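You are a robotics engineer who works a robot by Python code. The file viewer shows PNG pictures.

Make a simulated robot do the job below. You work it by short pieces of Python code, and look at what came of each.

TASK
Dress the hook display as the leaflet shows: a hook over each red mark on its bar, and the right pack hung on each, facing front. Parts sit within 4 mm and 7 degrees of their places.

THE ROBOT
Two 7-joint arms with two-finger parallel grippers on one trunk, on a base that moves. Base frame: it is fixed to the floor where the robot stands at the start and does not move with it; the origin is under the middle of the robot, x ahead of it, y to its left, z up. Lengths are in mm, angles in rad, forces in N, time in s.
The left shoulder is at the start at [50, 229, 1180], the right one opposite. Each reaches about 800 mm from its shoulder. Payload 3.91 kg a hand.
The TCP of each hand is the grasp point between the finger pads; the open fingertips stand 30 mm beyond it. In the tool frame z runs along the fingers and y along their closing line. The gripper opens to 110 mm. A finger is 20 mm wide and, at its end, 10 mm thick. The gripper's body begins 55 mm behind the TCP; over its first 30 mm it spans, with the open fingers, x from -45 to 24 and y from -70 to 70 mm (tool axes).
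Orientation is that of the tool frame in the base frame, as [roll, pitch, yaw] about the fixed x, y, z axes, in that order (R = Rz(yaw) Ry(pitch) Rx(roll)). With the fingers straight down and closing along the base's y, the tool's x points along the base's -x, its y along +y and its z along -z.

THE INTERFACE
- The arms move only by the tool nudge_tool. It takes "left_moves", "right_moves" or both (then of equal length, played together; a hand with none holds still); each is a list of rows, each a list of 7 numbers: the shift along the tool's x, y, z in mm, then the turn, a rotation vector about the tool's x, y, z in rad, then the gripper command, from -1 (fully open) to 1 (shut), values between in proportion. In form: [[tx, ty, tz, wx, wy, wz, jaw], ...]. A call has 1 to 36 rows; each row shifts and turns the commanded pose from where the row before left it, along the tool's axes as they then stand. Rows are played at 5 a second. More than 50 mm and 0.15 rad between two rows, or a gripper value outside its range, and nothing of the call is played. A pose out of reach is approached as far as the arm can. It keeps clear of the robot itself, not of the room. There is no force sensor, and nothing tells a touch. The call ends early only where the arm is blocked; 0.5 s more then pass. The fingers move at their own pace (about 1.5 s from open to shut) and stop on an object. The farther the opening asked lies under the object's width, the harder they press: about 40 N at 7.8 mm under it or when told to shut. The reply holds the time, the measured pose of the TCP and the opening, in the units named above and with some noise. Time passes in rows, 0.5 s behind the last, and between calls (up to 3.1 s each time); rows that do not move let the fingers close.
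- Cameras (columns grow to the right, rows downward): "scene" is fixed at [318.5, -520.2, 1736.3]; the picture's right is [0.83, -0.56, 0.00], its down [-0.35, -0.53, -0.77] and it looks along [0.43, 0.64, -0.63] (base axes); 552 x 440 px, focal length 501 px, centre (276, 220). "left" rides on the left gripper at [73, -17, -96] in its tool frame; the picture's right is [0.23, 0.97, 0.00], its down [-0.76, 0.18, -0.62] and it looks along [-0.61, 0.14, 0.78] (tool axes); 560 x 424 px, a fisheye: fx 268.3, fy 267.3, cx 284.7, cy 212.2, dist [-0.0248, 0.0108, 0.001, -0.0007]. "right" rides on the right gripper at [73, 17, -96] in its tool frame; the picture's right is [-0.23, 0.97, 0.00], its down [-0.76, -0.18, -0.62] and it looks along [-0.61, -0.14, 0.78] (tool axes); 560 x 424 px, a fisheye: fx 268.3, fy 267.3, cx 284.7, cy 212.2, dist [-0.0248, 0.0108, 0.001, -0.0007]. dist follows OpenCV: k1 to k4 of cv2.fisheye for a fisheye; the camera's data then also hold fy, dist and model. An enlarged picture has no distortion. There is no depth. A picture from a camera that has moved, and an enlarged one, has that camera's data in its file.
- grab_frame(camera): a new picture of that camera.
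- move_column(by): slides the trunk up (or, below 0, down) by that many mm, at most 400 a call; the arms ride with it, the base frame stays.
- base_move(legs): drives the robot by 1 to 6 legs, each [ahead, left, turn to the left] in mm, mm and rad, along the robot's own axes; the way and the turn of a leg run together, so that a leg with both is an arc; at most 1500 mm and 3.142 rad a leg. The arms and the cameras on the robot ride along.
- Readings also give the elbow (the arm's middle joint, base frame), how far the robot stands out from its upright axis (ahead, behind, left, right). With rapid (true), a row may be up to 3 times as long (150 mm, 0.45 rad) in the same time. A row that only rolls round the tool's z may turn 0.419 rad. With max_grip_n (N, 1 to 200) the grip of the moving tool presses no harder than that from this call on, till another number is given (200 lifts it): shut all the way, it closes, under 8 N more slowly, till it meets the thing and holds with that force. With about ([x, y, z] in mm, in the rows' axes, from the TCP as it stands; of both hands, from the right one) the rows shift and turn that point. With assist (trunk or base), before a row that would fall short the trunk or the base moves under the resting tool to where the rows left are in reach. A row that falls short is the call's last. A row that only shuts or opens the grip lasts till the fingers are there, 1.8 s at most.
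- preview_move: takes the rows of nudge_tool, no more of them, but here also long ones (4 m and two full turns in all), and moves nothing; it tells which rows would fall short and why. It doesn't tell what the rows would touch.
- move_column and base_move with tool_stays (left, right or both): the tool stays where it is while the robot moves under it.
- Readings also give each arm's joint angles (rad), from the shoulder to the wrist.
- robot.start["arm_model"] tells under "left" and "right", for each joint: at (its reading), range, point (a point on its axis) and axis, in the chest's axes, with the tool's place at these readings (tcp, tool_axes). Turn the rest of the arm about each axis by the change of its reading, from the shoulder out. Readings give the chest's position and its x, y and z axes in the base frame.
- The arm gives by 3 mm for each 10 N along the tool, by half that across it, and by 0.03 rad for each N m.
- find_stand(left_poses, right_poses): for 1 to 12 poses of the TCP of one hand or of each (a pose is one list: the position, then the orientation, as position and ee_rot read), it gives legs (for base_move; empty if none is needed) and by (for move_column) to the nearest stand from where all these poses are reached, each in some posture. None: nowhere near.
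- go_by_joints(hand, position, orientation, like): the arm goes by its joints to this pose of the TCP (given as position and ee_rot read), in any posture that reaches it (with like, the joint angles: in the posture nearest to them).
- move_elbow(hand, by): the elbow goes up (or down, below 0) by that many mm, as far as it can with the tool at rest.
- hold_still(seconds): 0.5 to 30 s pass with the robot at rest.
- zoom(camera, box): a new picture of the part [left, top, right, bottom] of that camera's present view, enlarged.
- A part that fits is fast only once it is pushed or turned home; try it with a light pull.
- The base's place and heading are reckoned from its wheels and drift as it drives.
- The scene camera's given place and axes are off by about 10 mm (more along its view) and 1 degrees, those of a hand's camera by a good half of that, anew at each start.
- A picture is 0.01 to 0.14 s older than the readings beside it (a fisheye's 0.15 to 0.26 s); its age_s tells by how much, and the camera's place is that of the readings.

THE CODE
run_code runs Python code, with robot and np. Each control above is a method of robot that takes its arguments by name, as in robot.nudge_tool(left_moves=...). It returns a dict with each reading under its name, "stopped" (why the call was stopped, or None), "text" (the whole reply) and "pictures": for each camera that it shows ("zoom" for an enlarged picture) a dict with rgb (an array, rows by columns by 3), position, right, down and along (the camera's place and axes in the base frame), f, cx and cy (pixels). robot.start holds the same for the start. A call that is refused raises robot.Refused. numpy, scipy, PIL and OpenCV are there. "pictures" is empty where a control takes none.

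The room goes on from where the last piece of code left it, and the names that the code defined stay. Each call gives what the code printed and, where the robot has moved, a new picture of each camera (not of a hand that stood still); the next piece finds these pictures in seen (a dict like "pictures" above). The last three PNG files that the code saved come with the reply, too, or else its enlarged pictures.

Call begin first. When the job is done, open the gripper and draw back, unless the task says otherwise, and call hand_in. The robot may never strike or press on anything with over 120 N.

Request:
begin()

```text
The code runs in /workdir/runs/start0.
time_s: 0.0
left_position: [356.2, 218.0, 1252.7]
left_ee_rot: [3.141, -0.001, -3.14]
left_opening: 110.0
left_joint angles: [-0.323, 2.417, 0.853, 1.836, 2.429, -1.641, 0.806]
left_elbow: [141.5, 422.8, 1401.4]
right_position: [337.5, -97.1, 1313.9]
right_ee_rot: [3.141, -0.001, 3.14]
right_opening: 110.0
right_joint angles: [2.26, 0.482, -1.363, 1.607, -0.874, 2.011, -1.785]
right_elbow: [267.5, -353.9, 1362.8]
trunk travel left (down, up): [-400.0, 103.0]
robot x, y, heading: [0.1, 1.5, 0.006]
stands out: [404.0, 295.0, 497.0, 421.0]
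chest position: [0.3, 0.9, 1179.9]
chest axes: [[1.0, 0.0, 0.0], [0.0, 1.0, 0.0], [0.0, 0.0, 1.0]]
at 0 s; pictures: scene, right, left
```

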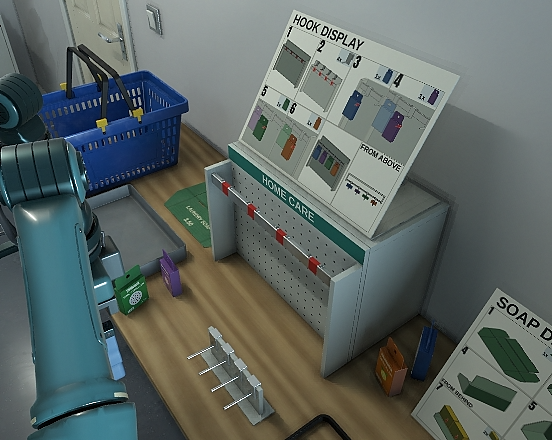

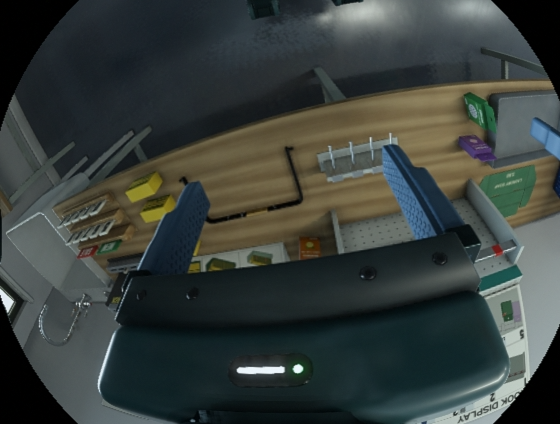

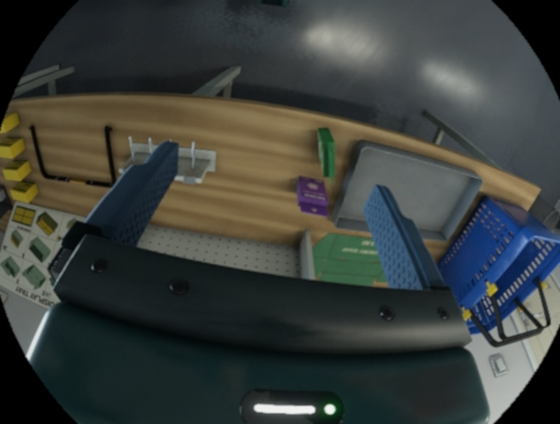

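```python
import numpy as np
from PIL import Image
print(robot.start.keys())
print(robot.start['arm_model'])
for k,v in robot.start['pictures'].items():
    print(k,{a:b for a,b in v.items() if a!='rgb'})
def save(p,name,s=1):
    im=Image.fromarray(np.asarray(p['rgb']).astype(np.uint8))
    if s!=1: im=im.resize((int(im.width*s),int(im.height*s)),Image.LANCZOS)
    im.save(name)
z=robot.zoom(camera='scene',box=[235,0,470,240]); print(z['text']); save(z['pictures']['zoom'],'z1.png',2)
z=robot.zoom(camera='scene',box=[260,20,360,120]); save(z['pictures']['zoom'],'z2.png',2)
z=robot.zoom(camera='scene',box=[330,45,450,165]); save(z['pictures']['zoom'],'z3.png',2)
print({a:b for a,b in z['pictures']['zoom'].items() if a!='rgb'}, z['pictures']['zoom']['rgb'].shape)
```

```text
dict_keys(['stopped', 'text', 'time_s', 'left_position', 'left_ee_rot', 'left_opening', 'left_joint angles', 'left_elbow', 'right_position', 'right_ee_rot', 'right_opening', 'right_joint angles', 'right_elbow', 'trunk travel left (down, up)', 'robot x, y, heading', 'stands out', 'chest position', 'chest axes', 'pictures', 'arm_model'])
{'left': {'at': [-0.32201, 2.41676, 0.85382, 1.83574, 2.42897, -1.64096, 0.80564], 'range': [[-1.15192, 2.96706], [-0.40143, 2.56563], [-2.56563, 2.56563], [0.03491, 2.51327], [-2.86234, 2.86234], [-2.00713, 2.00713], [-3.00197, 3.00197]], 'point': [[50.0, 164.6, 0.0], [50.0, 229.0, 0.0], [72.0, 290.7, 66.0], [139.1, 423.2, 225.5], [214.2, 364.1, 247.4], [355.4, 217.6, 261.8], [355.4, 217.6, 206.8]], 'axis': [[0.0, -1.0, 0.0], [0.9486, 0.0, -0.3165], [-0.2369, -0.663, -0.7102], [0.5772, 0.4919, -0.6518], [-0.6922, 0.7183, -0.0709], [-0.72, -0.6939, -0.0005], [-0.0009, 0.0002, 1.0]], 'slides': [False, False, False, False, False, False, False], 'tcp': [355.6, 217.6, 71.8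], 'tool_axes': [[-1.0, -0.0017, -0.0009], [-0.0017, 1.0, -0.0002], [0.0009, -0.0002, -1.0]]}, 'right': {'at': [2.2602, 0.48154, -1.36275, 1.60797, -0.87476, 2.00992, -1.78512], 'range': [[-1.15192, 2.96706], [-0.40143, 2.56563], [-2.56563, 2.56563], [0.03491, 2.51327], [-2.86234, 2.86234], [-2.00713, 2.00713], [-3.00197, 3.00197]], 'point': [[50.0, -164.6, 0.0], [50.0, -229.0, 0.0], [113.6, -272.1, 52.4], [266.4, -355.2, 183.7], [298.7, -279.0, 236.3], [338.0, -98.7, 323.2], [338.0, -98.6, 268.2]], 'axis': [[0.0, -1.0, 0.0], [0.6361, 0.0, -0.7716], [0.6838, -0.4632, 0.5638], [-0.6962, -0.1831, 0.6941], [0.1926, 0.8838, 0.4264], [-0.977, 0.213, -0.0002], [0.0005, 0.0013, -1.0]], 'slides': [False, False, False, False, False, False, False], 'tcp': [338.1, -98.5, 133.2], 'tool_axes': [[-1.0, 0.0003, -0.0005], [0.0003, 1.0, 0.0013], [0.0005, 0.0013, -1.0]]}}
scene {'position': array([ 318.5, -520.2, 1736.3]), 'right': array([ 0.8296, -0.5583,  0.    ]), 'down': array([-0.3543, -0.5265, -0.7728]), 'along': array([ 0.4315,  0.6412, -0.6346]), 'f': 501.1, 'cx': 276.0, 'cy': 220.0, 'age_s': 0.093}
right {'position': array([ 265. ,  -81. , 1409.7]), 'right': array([0.2277, 0.9738, 0.0019]), 'down': array([ 0.7612, -0.1792,  0.6232]), 'along': array([ 0.6071, -0.1405, -0.782 ]), 'f': 268.3, 'cx': 284.7, 'cy': 212.2, 'fy': 267.3, 'dist': array([-0.0248,  0.0108,  0.001 , -0.0007]), 'model': 'fisheye', 'age_s': 0.186}
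left {'position': array([ 282.4,  200.5, 1346.1]), 'right': array([-2.303e-01,  9.732e-01, -5.000e-04]), 'down': array([0.7599, 0.1801, 0.6245]), 'along': array([ 0.6079,  0.1434, -0.781 ]), 'f': 268.3, 'cx': 284.7, 'cy': 212.2, 'fy': 267.3, 'dist': array([-0.0248,  0.0108,  0.001 , -0.0007]), 'model': 'fisheye', 'age_s': 0.228}
1.83 times; it has an f, cx and cy of its own
{'position': array([ 318.5, -520.2, 1736.3]), 'right': array([ 0.8296, -0.5583,  0.    ]), 'down': array([-0.3543, -0.5265, -0.7728]), 'along': array([ 0.4315,  0.6412, -0.6346]), 'f': 1837.5, 'cx': -142.0, 'cy': 641.7, 'age_s': 0.093} (440, 552, 3)
at 0 s; pictures: z1.png, z2.png, z3.png
```

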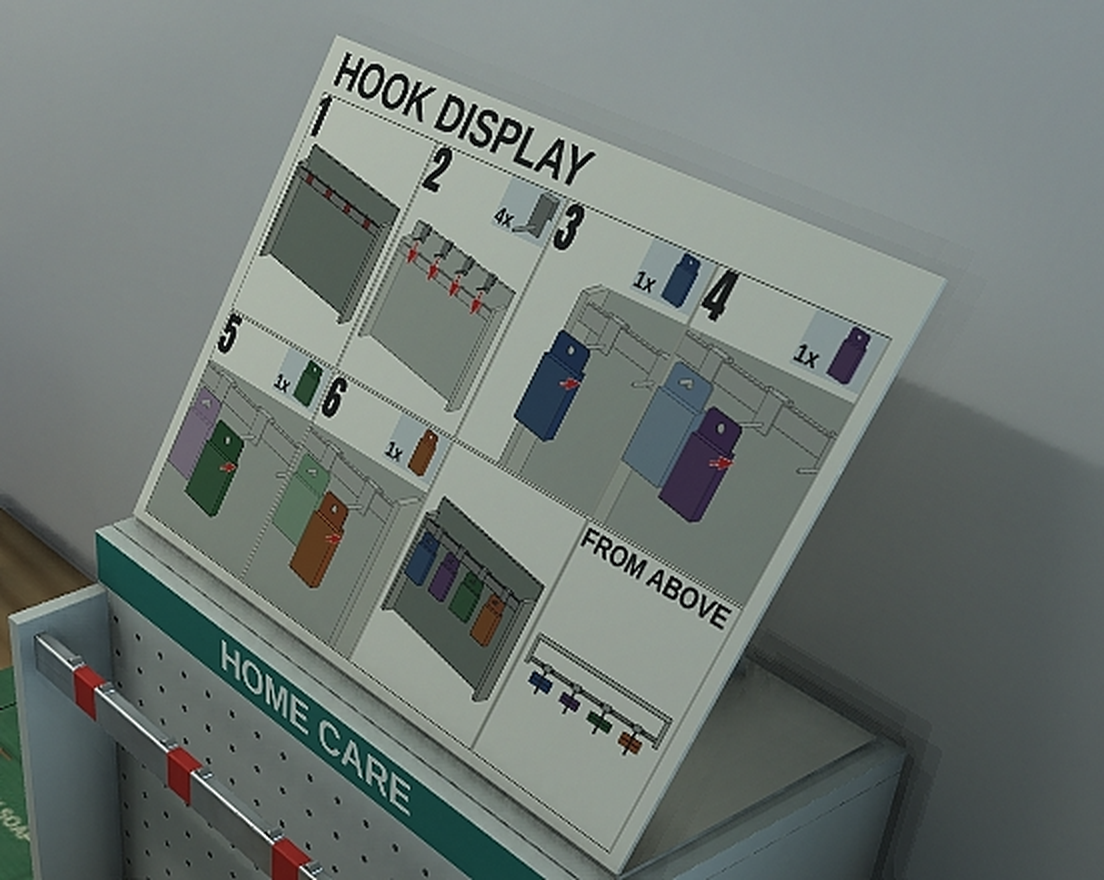

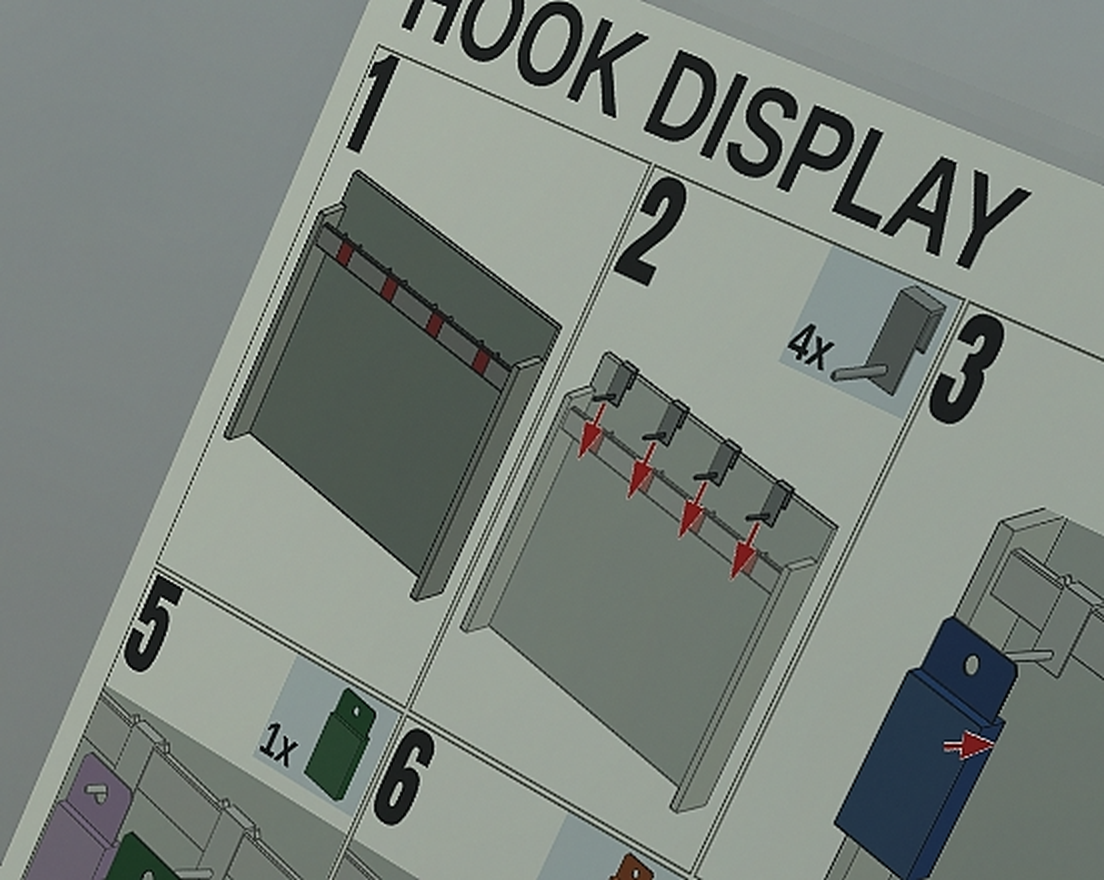

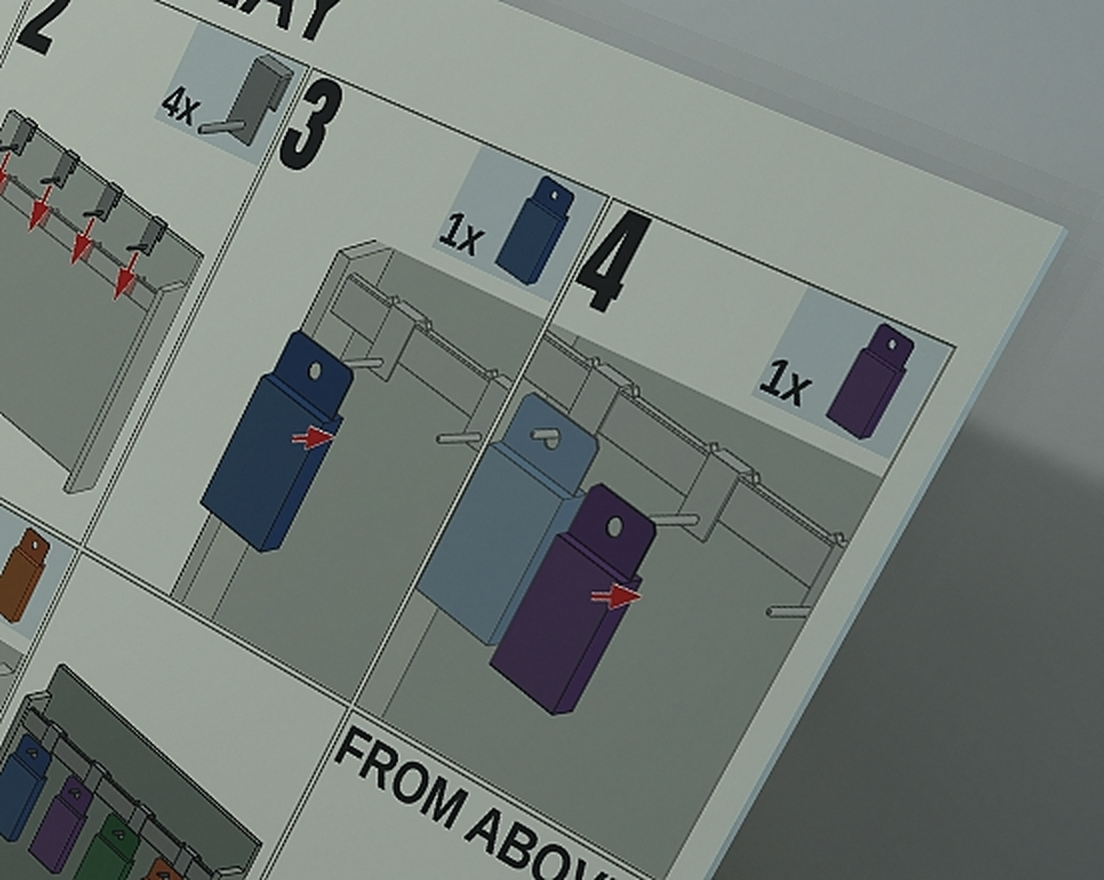

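```python
def zoom(cam,box,name,s=2):
    z=robot.zoom(camera=cam,box=box); p=z['pictures']['zoom']; save(p,name,s); return p
zoom('scene',[235,80,335,180],'z1.png')
zoom('scene',[295,120,370,200],'z2.png')
zoom('scene',[335,160,395,220],'z3.png')
```

```text
at 0 s; pictures: z1.png, z2.png, z3.png
```

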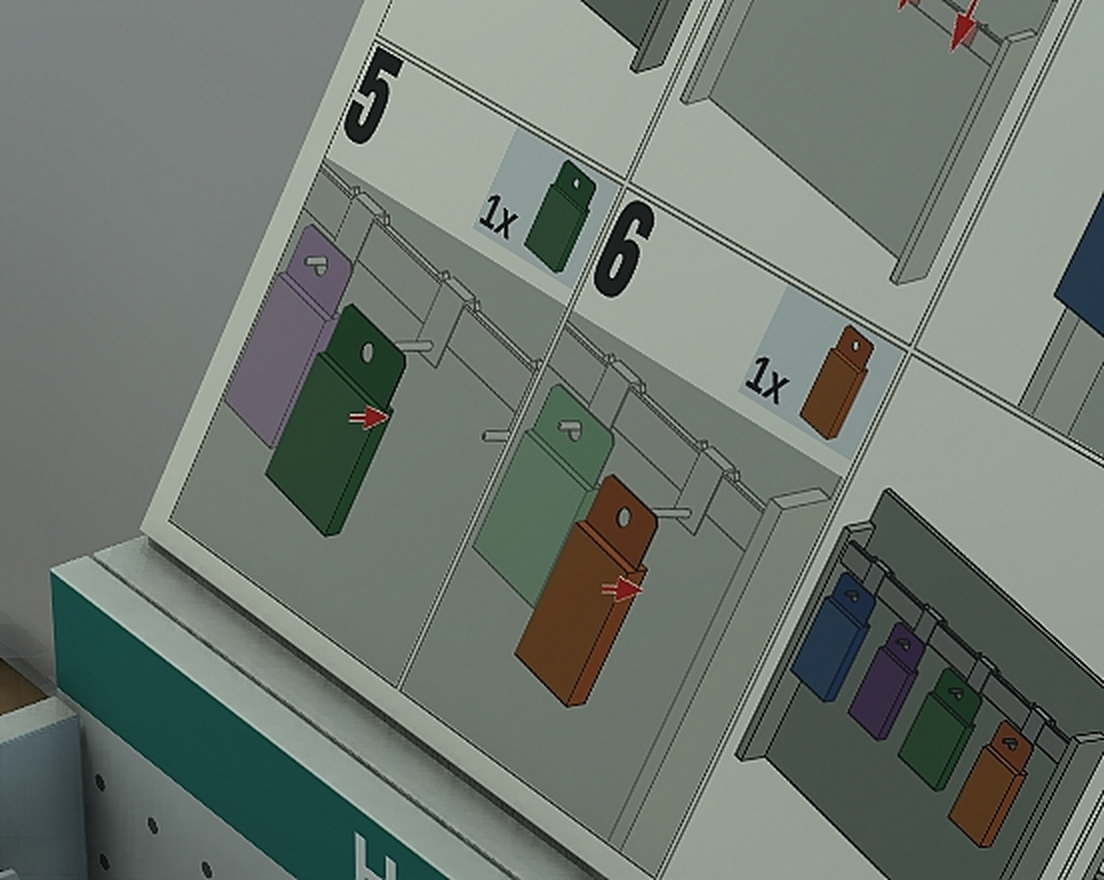

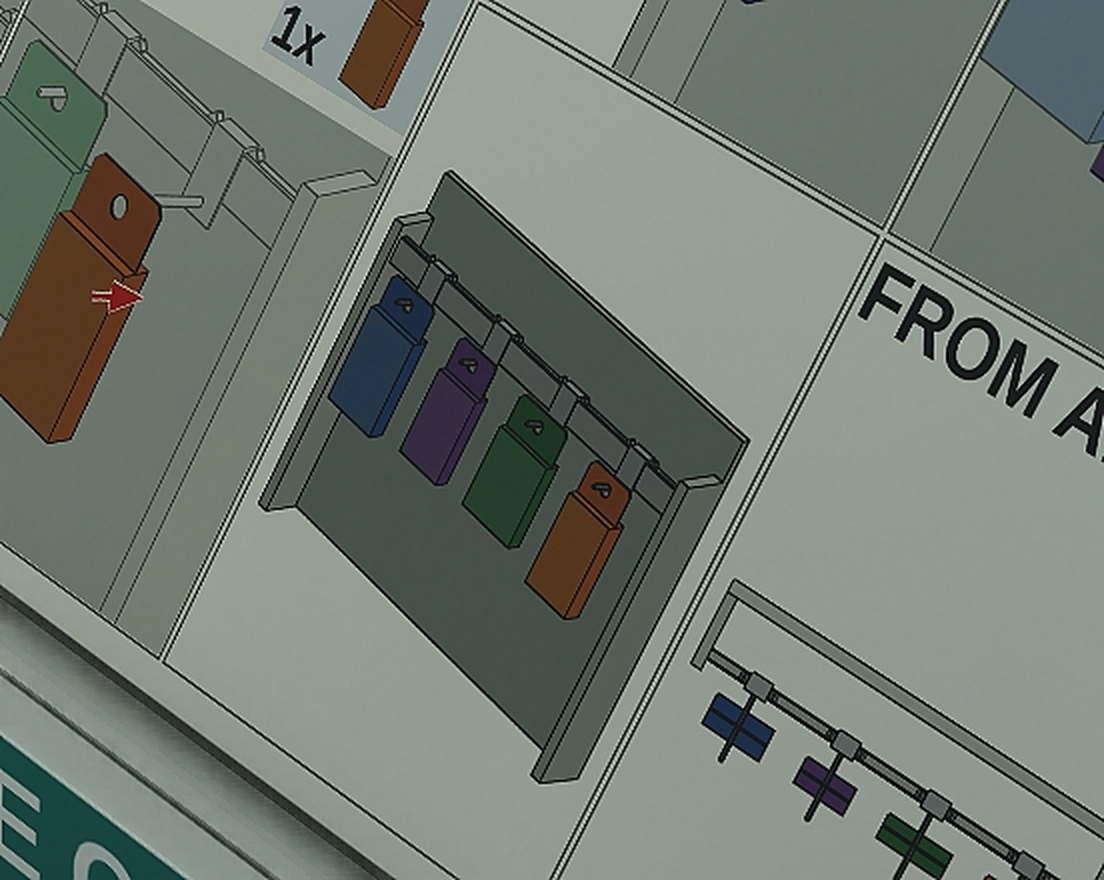

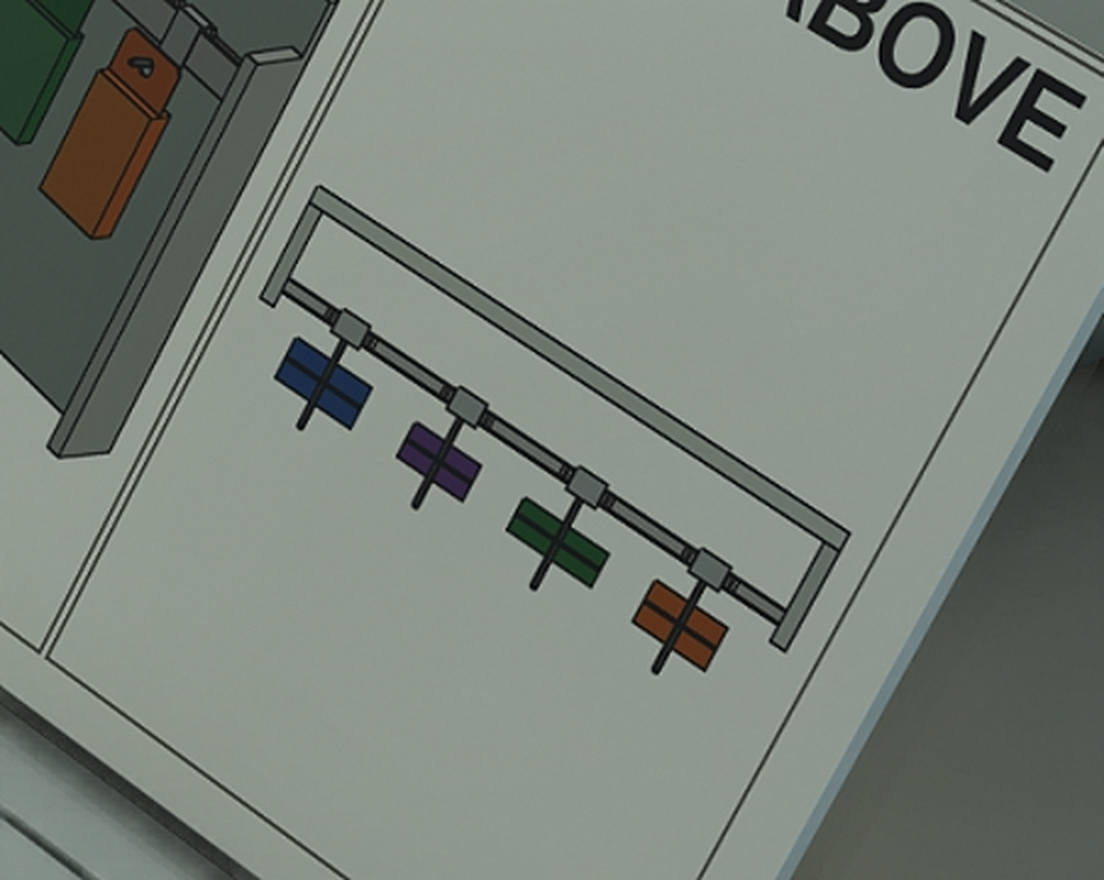

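```python
zs1=zoom('scene',[175,315,290,430],'z1.png')
zs2=zoom('scene',[100,240,200,330],'z2.png')
zs3=zoom('scene',[355,310,455,410],'z3.png')
```

```text
at 0 s; pictures: z1.png, z2.png, z3.png
```

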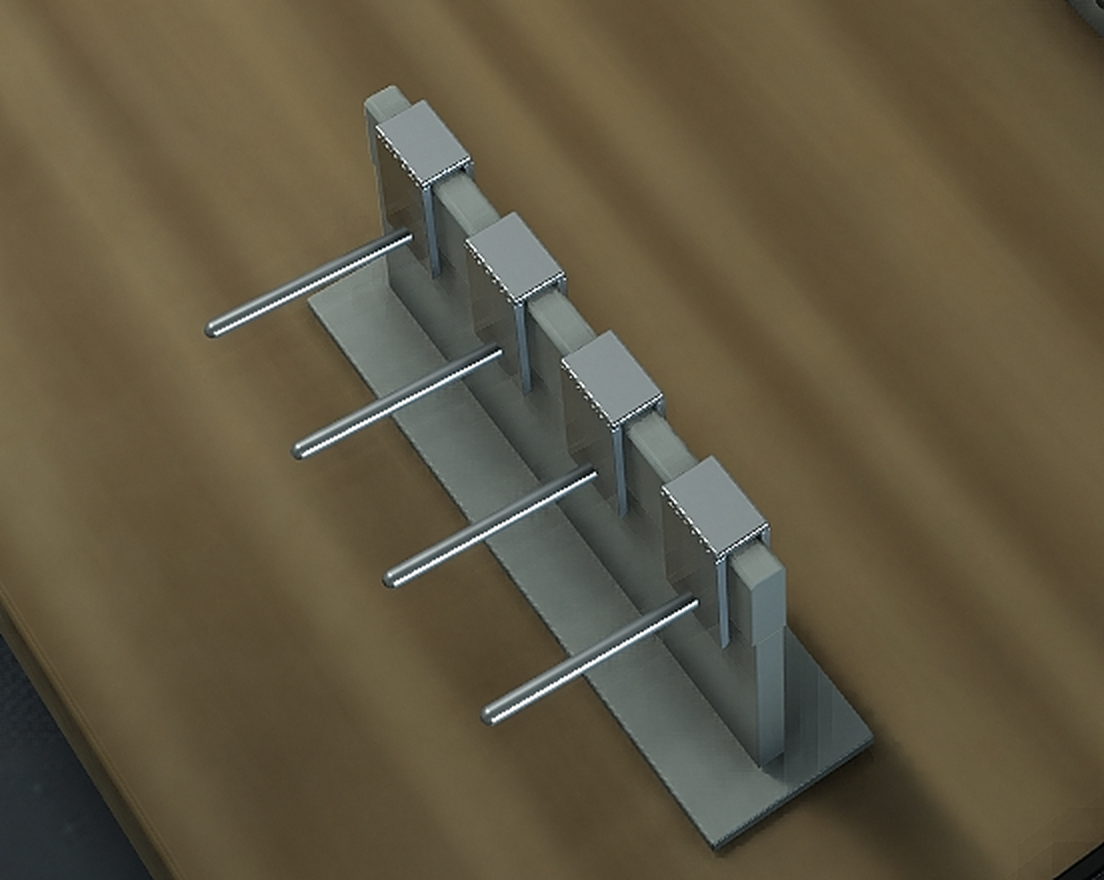

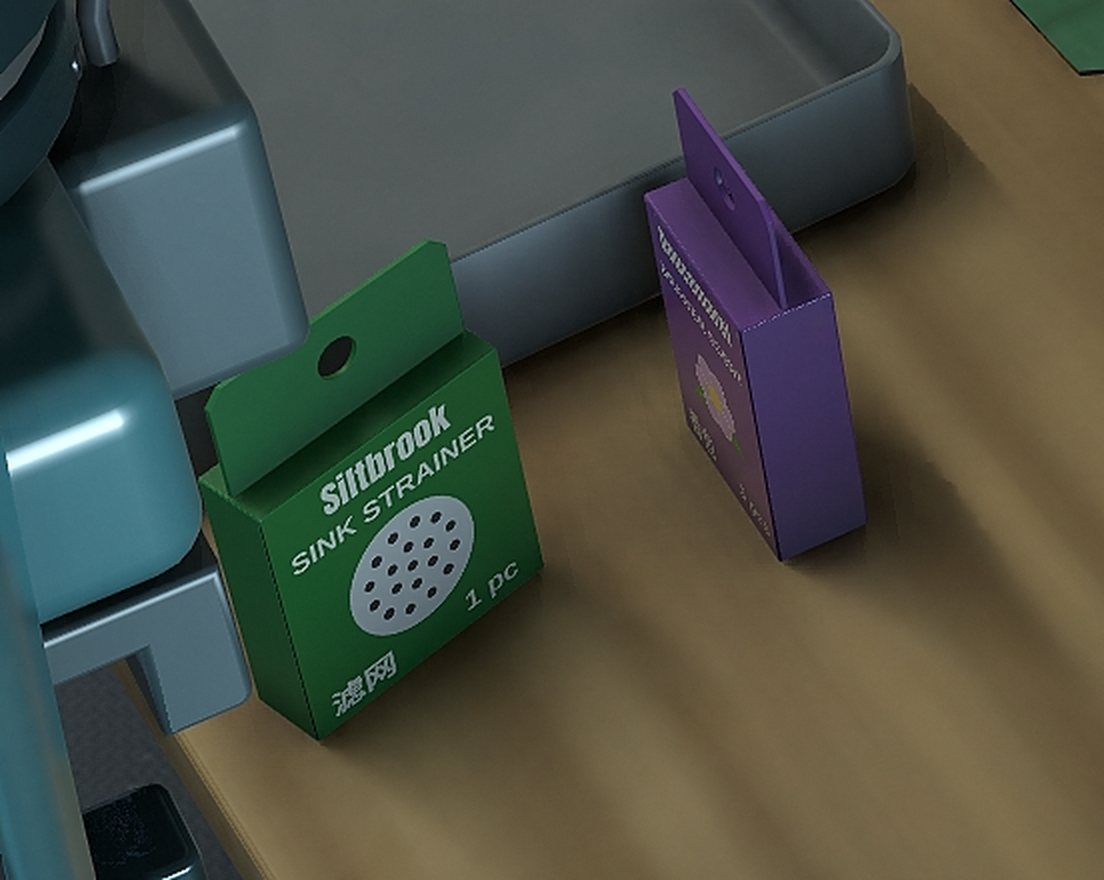

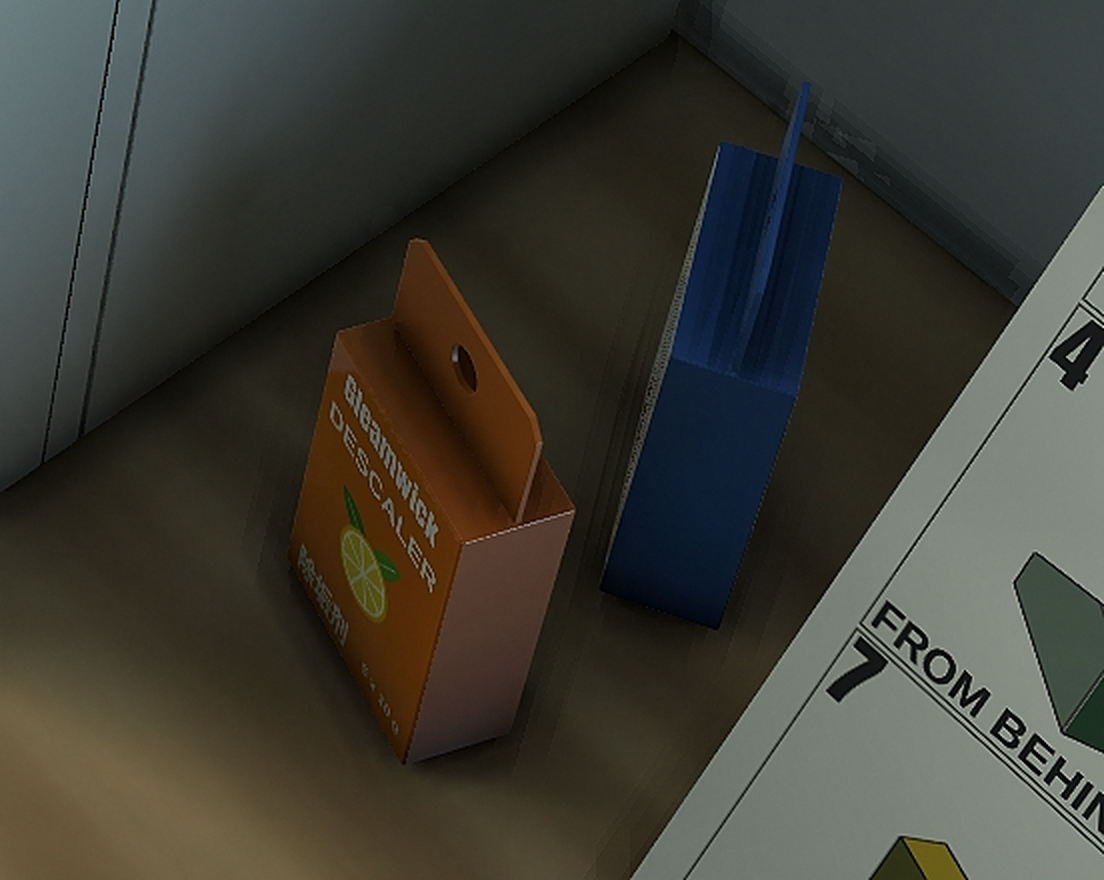

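```python
zs4=zoom('scene',[195,140,375,310],'z1.png')
zs5=zoom('scene',[255,215,345,295],'z2.png')
zs6=zoom('scene',[200,160,290,240],'z3.png')
```

```text
at 0 s; pictures: z1.png, z2.png, z3.png
```

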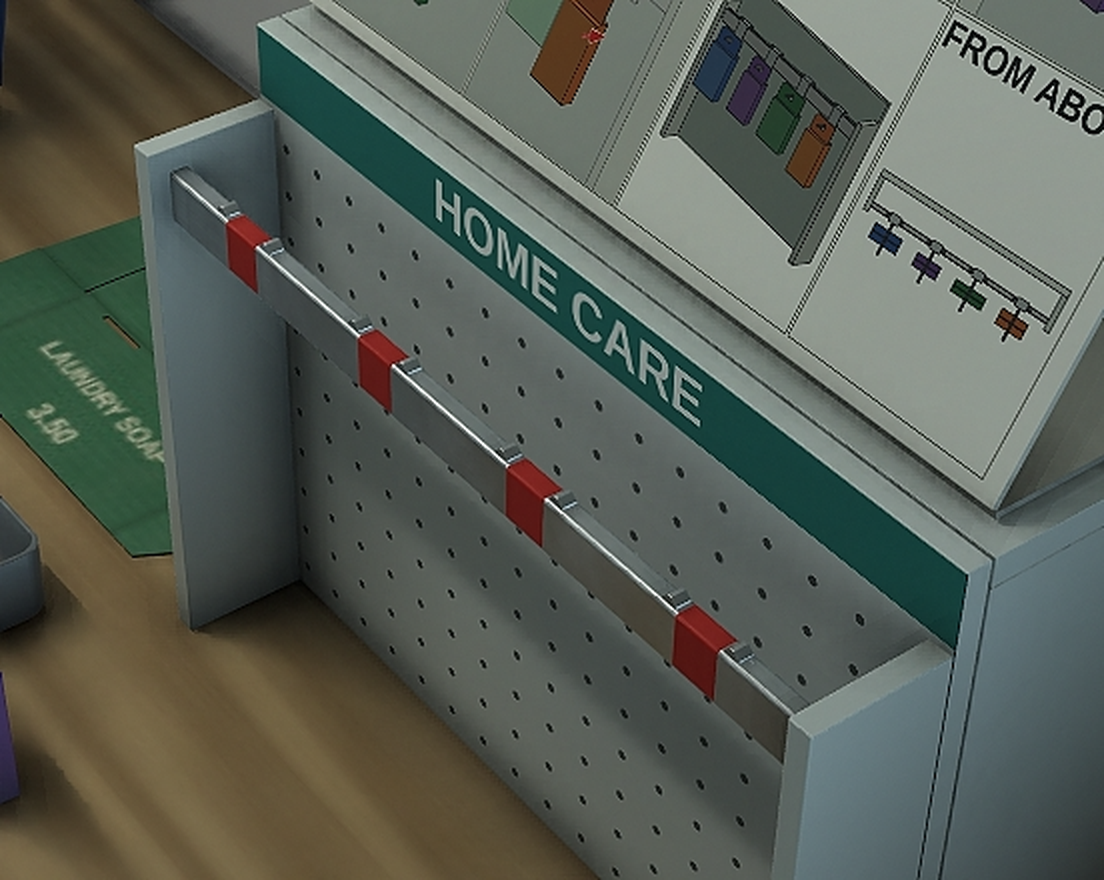

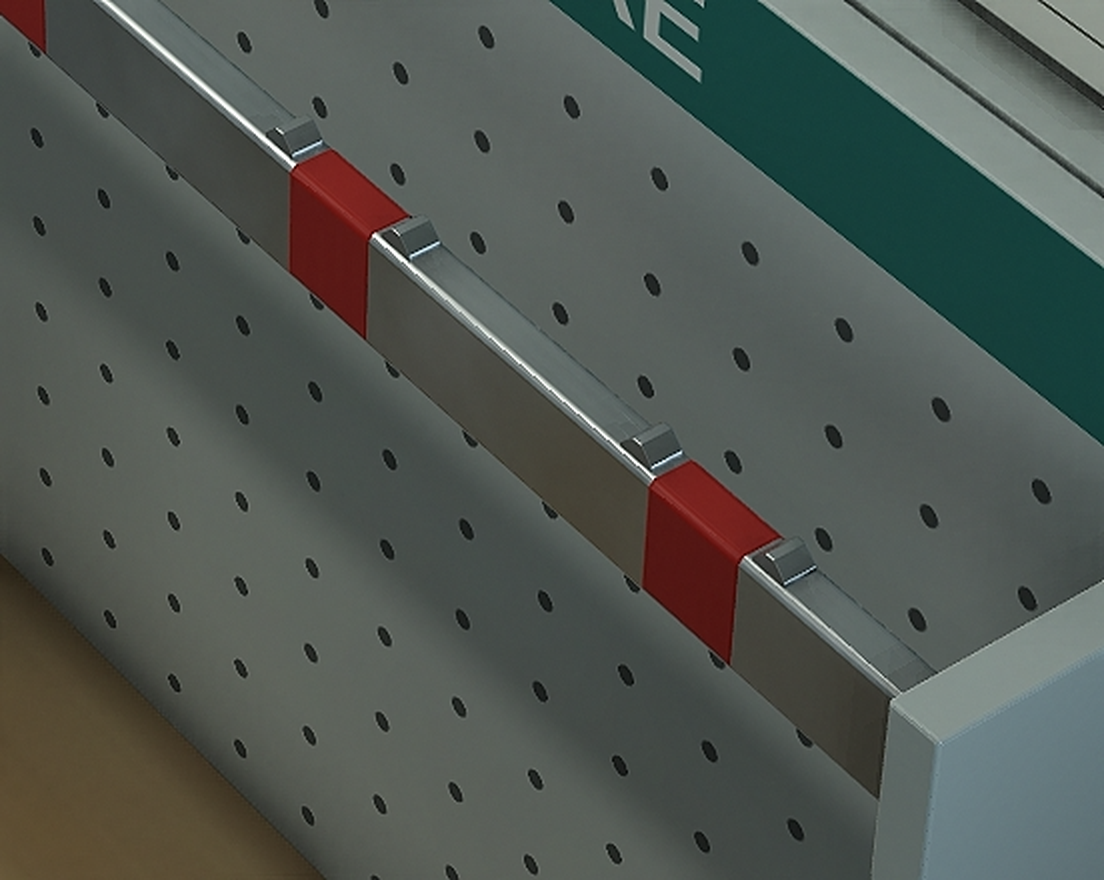

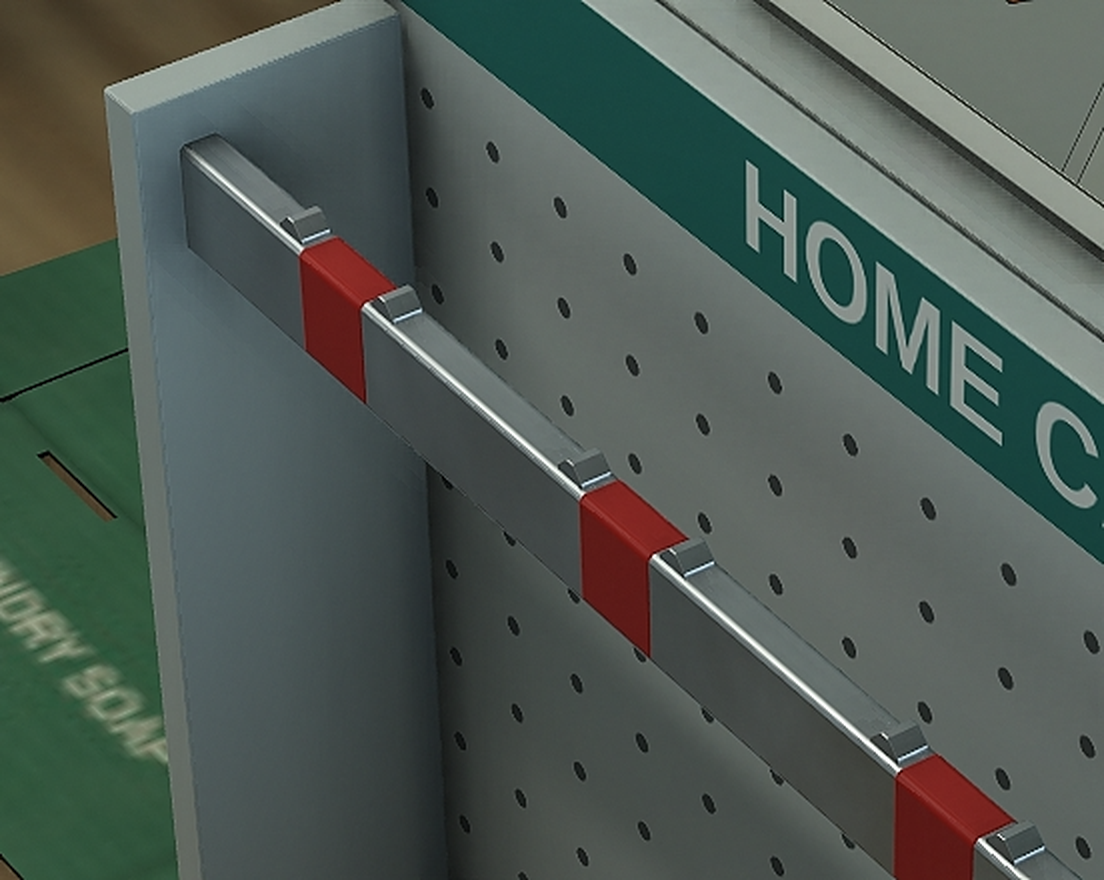

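```python
import cv2, time
from scipy.spatial.transform import Rotation as Rot
from scipy.optimize import least_squares
np.set_printoptions(precision=3,suppress=True,linewidth=150)
def ray(p,u,v,s=1):
    # pixel in saved image with scale s
    u=(u+0.5)/s-0.5 if s!=1 else u; v=(v+0.5)/s-0.5 if s!=1 else v
    if p.get('model')=='fisheye':
        K=np.array([[p['f'],0,p['cx']],[0,p['fy'],p['cy']],[0,0,1.]])
        xd=(u-p['cx'])/p['f']; yd=(v-p['cy'])/p['fy']; rd=np.hypot(xd,yd); th=rd; k=p['dist']
        for _ in range(20):
            th=rd/(1+k[0]*th**2+k[1]*th**4+k[2]*th**6+k[3]*th**8)
        c=np.array([np.sin(th)*xd/max(rd,1e-9),np.sin(th)*yd/max(rd,1e-9),np.cos(th)])
    else:
        c=np.array([(u-p['cx'])/p['f'],(v-p['cy'])/p.get('fy',p['f']),1.])
    d=c[0]*np.array(p['right'])+c[1]*np.array(p['down'])+c[2]*np.array(p['along'])
    return np.array(p['position'],float),d/np.linalg.norm(d)
def proj(p,X,s=1):
    d=np.array(X,float)-p['position']; c=np.array([d@p['right'],d@p['down'],d@p['along']])
    if p.get('model')=='fisheye':
        r=np.hypot(c[0],c[1]); th=np.arctan2(r,c[2]); k=p['dist']
        rd=th*(1+k[0]*th**2+k[1]*th**4+k[2]*th**6+k[3]*th**8)
        uv=np.array([p['f']*rd*c[0]/r+p['cx'],p['fy']*rd*c[1]/r+p['cy']])
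    else:
        uv=np.array([p['f']*c[0]/c[2]+p['cx'],p.get('fy',p['f'])*c[1]/c[2]+p['cy']])
    return (uv+0.5)*s-0.5
def tri(rays):
    A=np.zeros((3,3));b=np.zeros(3)
    for o,d in rays:
        M=np.eye(3)-np.outer(d,d);A+=M;b+=M@o
    X=np.linalg.solve(A,b)
    return X,[round(float(np.linalg.norm(np.cross(X-o,d))),2) for o,d in rays]
def onplane(r,ax,val):
    o,d=r; return o+d*(val-o[ax])/d[ax]
zl1=zoom('left',[90,110,250,230],'z1.png')
zl2=zoom('left',[250,110,410,230],'z2.png')
zr1=zoom('right',[280,115,440,275],'z3.png')
print({a:b for a,b in zr1.items() if a!='rgb'},zr1['rgb'].shape)
```

```text
{'position': array([ 265. ,  -81. , 1409.7]), 'right': array([0.228, 0.974, 0.002]), 'down': array([ 0.761, -0.179,  0.623]), 'along': array([ 0.607, -0.141, -0.782]), 'f': 780.9, 'cx': 14.0, 'cy': 344.4, 'age_s': 0.186} (560, 560, 3)
at 0 s; pictures: z1.png, z2.png, z3.png
```

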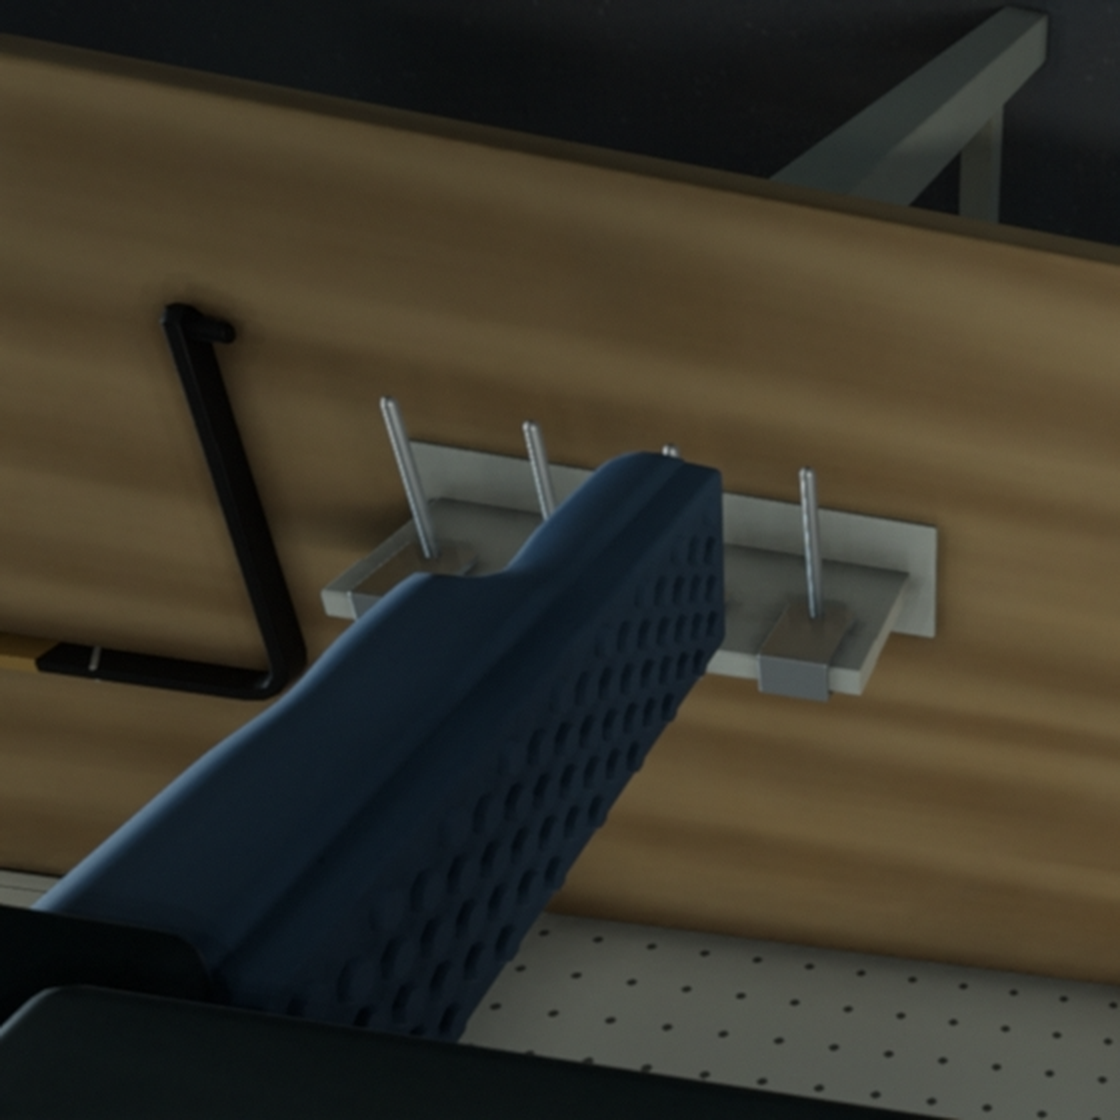

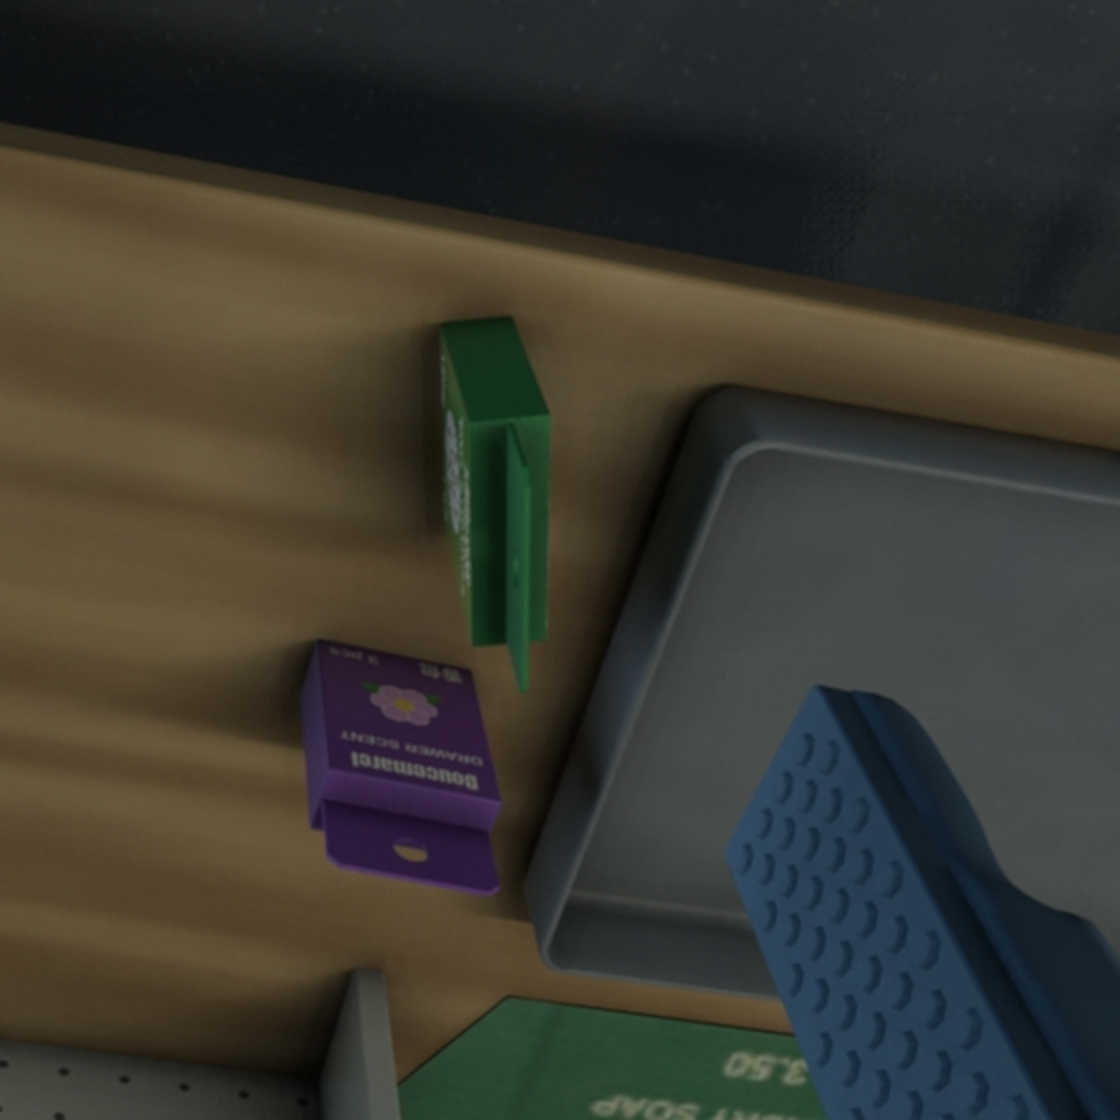

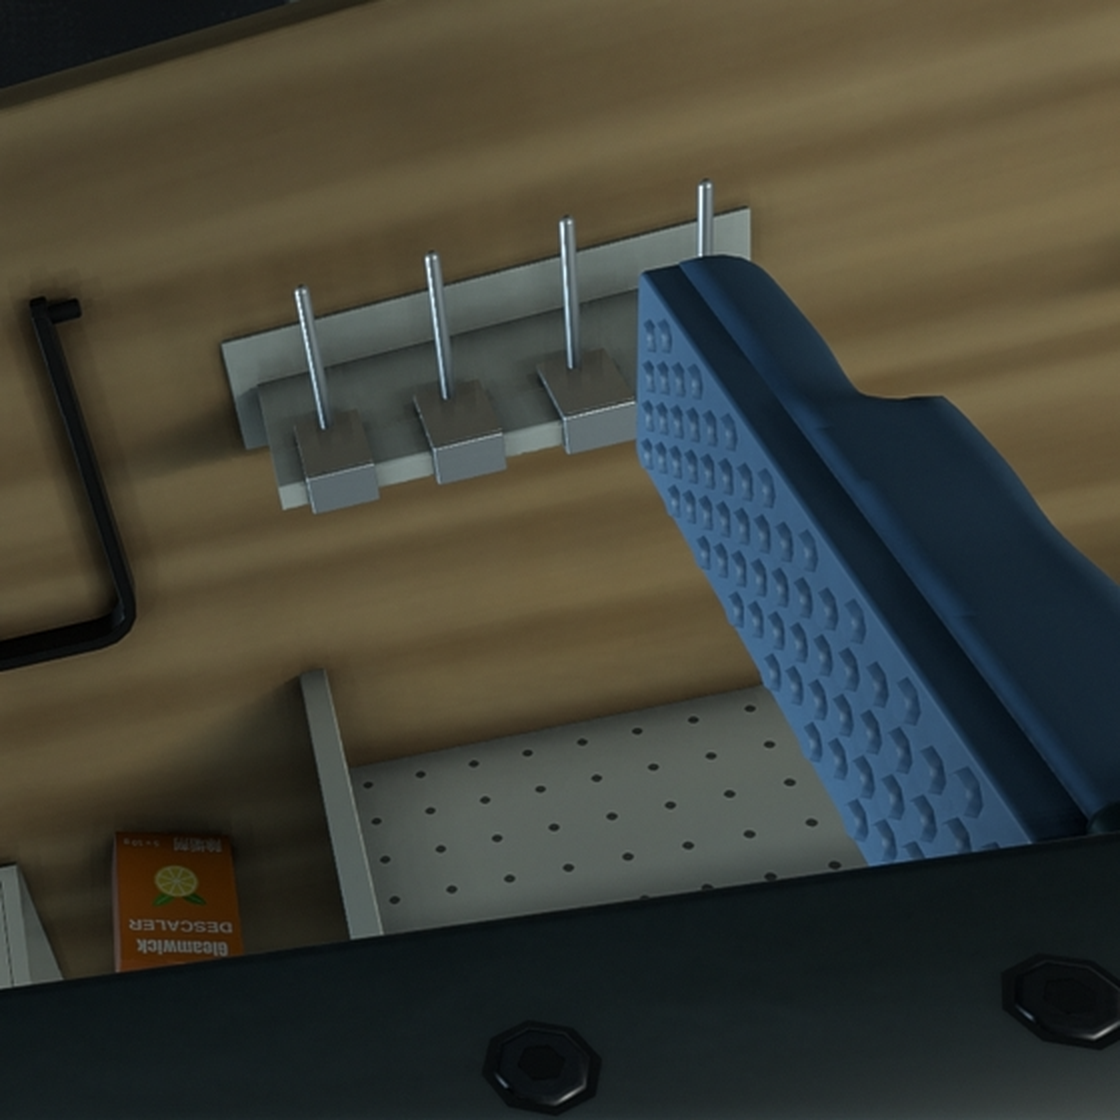

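```python
S=[(210,330),(297,451),(389,580),(487,716)];Rr=[(705,186),(567,221),(431,257),(301,291)];L=[(806,473),(669,450),(530,427),(387,403)]
for s,r,l in zip(S,Rr,L):
    print(tri([ray(zs1,*s,2),ray(zr1,*r,2),ray(zl1,*l,2)]),tri([ray(zr1,*r,2),ray(zl1,*l,2)]))
print('base FL',tri([ray(zs1,308,300,2),ray(zr1,749,207,2),ray(zl1,937,526,2)]))
print('base FR',tri([ray(zs1,716,848,2),ray(zr1,221,342,2)]))
print('base BR',tri([ray(zs1,873,738,2),ray(zr1,245,447,2)]))
print('H4 top front right',tri([ray(zs1,720,558,2),ray(zr1,308,479,2)]))
print('H4 top front left',tri([ray(zs1,662,488,2),ray(zr1,374,462,2)]))
print('H4 top back right',tri([ray(zs1,768,524,2),ray(zr1,314,513,2)]))
print('H4 bottom front right',tri([ray(zs1,722,648,2),ray(zr1,293,427,2)]))
print('H4 root',tri([ray(zs1,693,601,2),ray(zr1,323,427,2)]))
print('green bottom front near',tri([ray(zs2,319,739,2),ray(zl2,441,324,2)]))
print('green top front near',tri([ray(zs2,262,519,2),ray(zl2,470,421,2)]))
print('green top front far',tri([ray(zs2,497,349,2),ray(zl2,473,645,2)]))
print('purple bottom front right',tri([ray(zs2,781,559,2),ray(zl2,319,641,2)]))
print('purple top front right',tri([ray(zs2,741,331,2),ray(zl2,326,768,2)]))
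print('purple top front left',tri([ray(zs2,645,195,2),ray(zl2,500,800,2)]))
print('orange bottom front right',tri([ray(zs3,406,763,2),ray(zr1,116,832,2)]))
print('orange bottom front left',tri([ray(zs3,290,556,2),ray(zr1,231,835,2)]))
sc=robot.start['pictures']['scene']
print('side panel right front bottom', tri([ray(sc,324,378),ray(zr1,301,673,2)]))
print('side panel left front bottom', tri([ray(zs4,192,629,2),ray(zl2,353,969,2)]))
rr=robot.start['pictures']['right']
print('mark1',tri([ray(zs6,335,325,2),ray(rr,497,250)]))
```

```text
(array([506.145,  82.119, 895.496]), [10.28, 13.77, 5.52]) (array([492.002,  85.644, 927.539]), [0.85, 0.85])
(array([508.075,  36.649, 896.026]), [10.2, 14.12, 6.14]) (array([493.391,  42.871, 928.707]), [1.07, 1.07])
(array([510.424,  -8.871, 895.97 ]), [9.88, 13.93, 6.5]) (array([495.86 ,  -0.095, 928.318]), [1.11, 1.11])
(array([512.612, -54.175, 896.21 ]), [9.72, 14.16, 7.03]) (array([497.477, -42.544, 929.361]), [1.17, 1.17])
base FL (array([546.671, 118.268, 835.694]), [10.75, 14.65, 5.95])
base FR (array([571.201, -70.68 , 792.771]), [6.04, 6.04])
base BR (array([621.457, -68.706, 796.3  ]), [6.86, 6.86])
H4 top front right (array([588.354, -49.43 , 885.323]), [6.8, 6.8])
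H4 top front left (array([586.8  , -24.024, 884.986]), [6.88, 6.88])
H4 top back right (array([602.62 , -49.234, 887.758]), [6.86, 6.86])
H4 bottom front right (array([587.752, -49.717, 845.187]), [6.9, 6.9])
H4 root (array([586.129, -38.473, 852.969]), [6.74, 6.74])
green bottom front near (array([456.716, 312.148, 818.239]), [2.31, 2.31])
green top front near (array([457.586, 313.227, 893.368]), [1.44, 1.44])
green top front far (array([525.767, 336.566, 893.433]), [3.84, 3.84])
purple bottom front right (array([574.773, 302.739, 821.637]), [5.28, 5.28])
purple top front right (array([574.619, 301.308, 902.99 ]), [4.81, 4.81])
purple top front left (array([575.938, 361.559, 899.41 ]), [5.13, 5.13])
orange bottom front right (array([ 837.136, -171.498,  797.022]), [8.97, 8.97])
orange bottom front left (array([ 854.767, -112.468,  794.759]), [9.9, 9.9])
side panel right front bottom (array([754.301, -61.263, 794.533]), [8.54, 8.54])
side panel left front bottom (array([719.318, 355.263, 826.207]), [8.23, 8.23])
mark1 (array([ 734.266,  310.523, 1083.805]), [12.71, 12.71])
at 0 s; pictures: none, as the robot has not moved
```

```python
def Rm(e): return Rot.from_euler('xyz',e).as_matrix()
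def eul(R): return Rot.from_matrix(R).as_euler('xyz')
R0=np.array([[-1,0,0],[0,1,0],[0,0,-1.]])
def ori(tilt,yaw=0,roll=0):
    # tilt deg from straight down toward +x; yaw about base z; roll about tool z
    return Rot.from_euler('z',yaw,degrees=True).as_matrix()@Rot.from_euler('y',-tilt,degrees=True).as_matrix()@R0@Rot.from_euler('z',roll,degrees=True).as_matrix()
last=robot.start
JAW={'left':-1.0,'right':-1.0}
def pose(h,r=None):
    r=r or last
    return np.array(r[h+'_position'],float),Rm(r[h+'_ee_rot'])
def jaw_for(mm): return float(np.clip(1-2*mm/110.,-1,1))
def rows_between(p0,Ra,p1,Rb,jaw,step=30,astep=0.1):
    rv=Rot.from_matrix(Ra.T@Rb).as_rotvec()
    n=int(max(1,np.ceil(np.linalg.norm(p1-p0)/step),np.ceil(np.linalg.norm(rv)/astep)))
    rows=[];R=Ra.copy();dR=Rot.from_rotvec(rv/n).as_matrix()
    for i in range(n):
        rows.append([float(x) for x in list(R.T@((p1-p0)/n))+list(rv/n)+[jaw]]);R=R@dR
    return rows
def plan(h,wps,step=30,astep=0.1,start=None):
    p,R=start or pose(h);rows=[]
    for q,Q in wps:
        q=np.array(q,float);Q=R if Q is None else Q
        rows+=rows_between(p,R,q,Q,JAW[h],step,astep);p,R=q,Q
    return rows
def prev(h,wps,start=None):
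    rows=plan(h,wps,step=150,astep=0.4,start=start)
    r=robot.preview_move(**{h+'_moves':rows});return r
r=prev('right',[([450,-100,1150],ori(45))]);print(r['text'])
r=prev('left',[([450,230,1150],ori(45))]);print(r['text'])
r=robot.hold_still(seconds=0.5);print(r['text'])
r=robot.grab_frame(camera='right');print(r.keys(),r['text'])
r=robot.zoom(camera='right',box=[0,0,100,100]);print(r.keys(),r['text'],r['pictures']['zoom']['position'].tolist(),r['pictures']['zoom']['along'].tolist())
```

```text
every row is in reach
every row is in reach
time_s: 0.5
left_position: [356.2, 218.0, 1252.7]
left_ee_rot: [3.141, -0.001, -3.14]
left_opening: 110.0
left_joint angles: [-0.323, 2.417, 0.853, 1.836, 2.429, -1.641, 0.806]
left_elbow: [141.5, 422.8, 1401.4]
right_position: [337.5, -97.0, 1314.0]
right_ee_rot: [3.141, -0.001, 3.14]
right_opening: 110.0
right_joint angles: [2.26, 0.482, -1.363, 1.607, -0.874, 2.011, -1.785]
right_elbow: [267.5, -353.9, 1362.8]
trunk travel left (down, up): [-400.0, 103.0]
robot x, y, heading: [0.1, 1.5, 0.006]
stands out: [404.0, 295.0, 497.0, 421.0]
chest position: [0.3, 0.9, 1179.9]
chest axes: [[1.0, 0.0, 0.0], [0.0, 1.0, 0.0], [0.0, 0.0, 1.0]]
dict_keys(['stopped', 'text', 'taken', 'pictures']) taken
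dict_keys(['stopped', 'text', '1.31 times; it has an f, cx and cy of its own', 'pictures']) 1.31 times; it has an f, cx and cy of its own [265.0, -81.0, 1409.7] [0.6072, -0.1405, -0.782]
at 1 s; pictures: scene, 021_zoom.png
```

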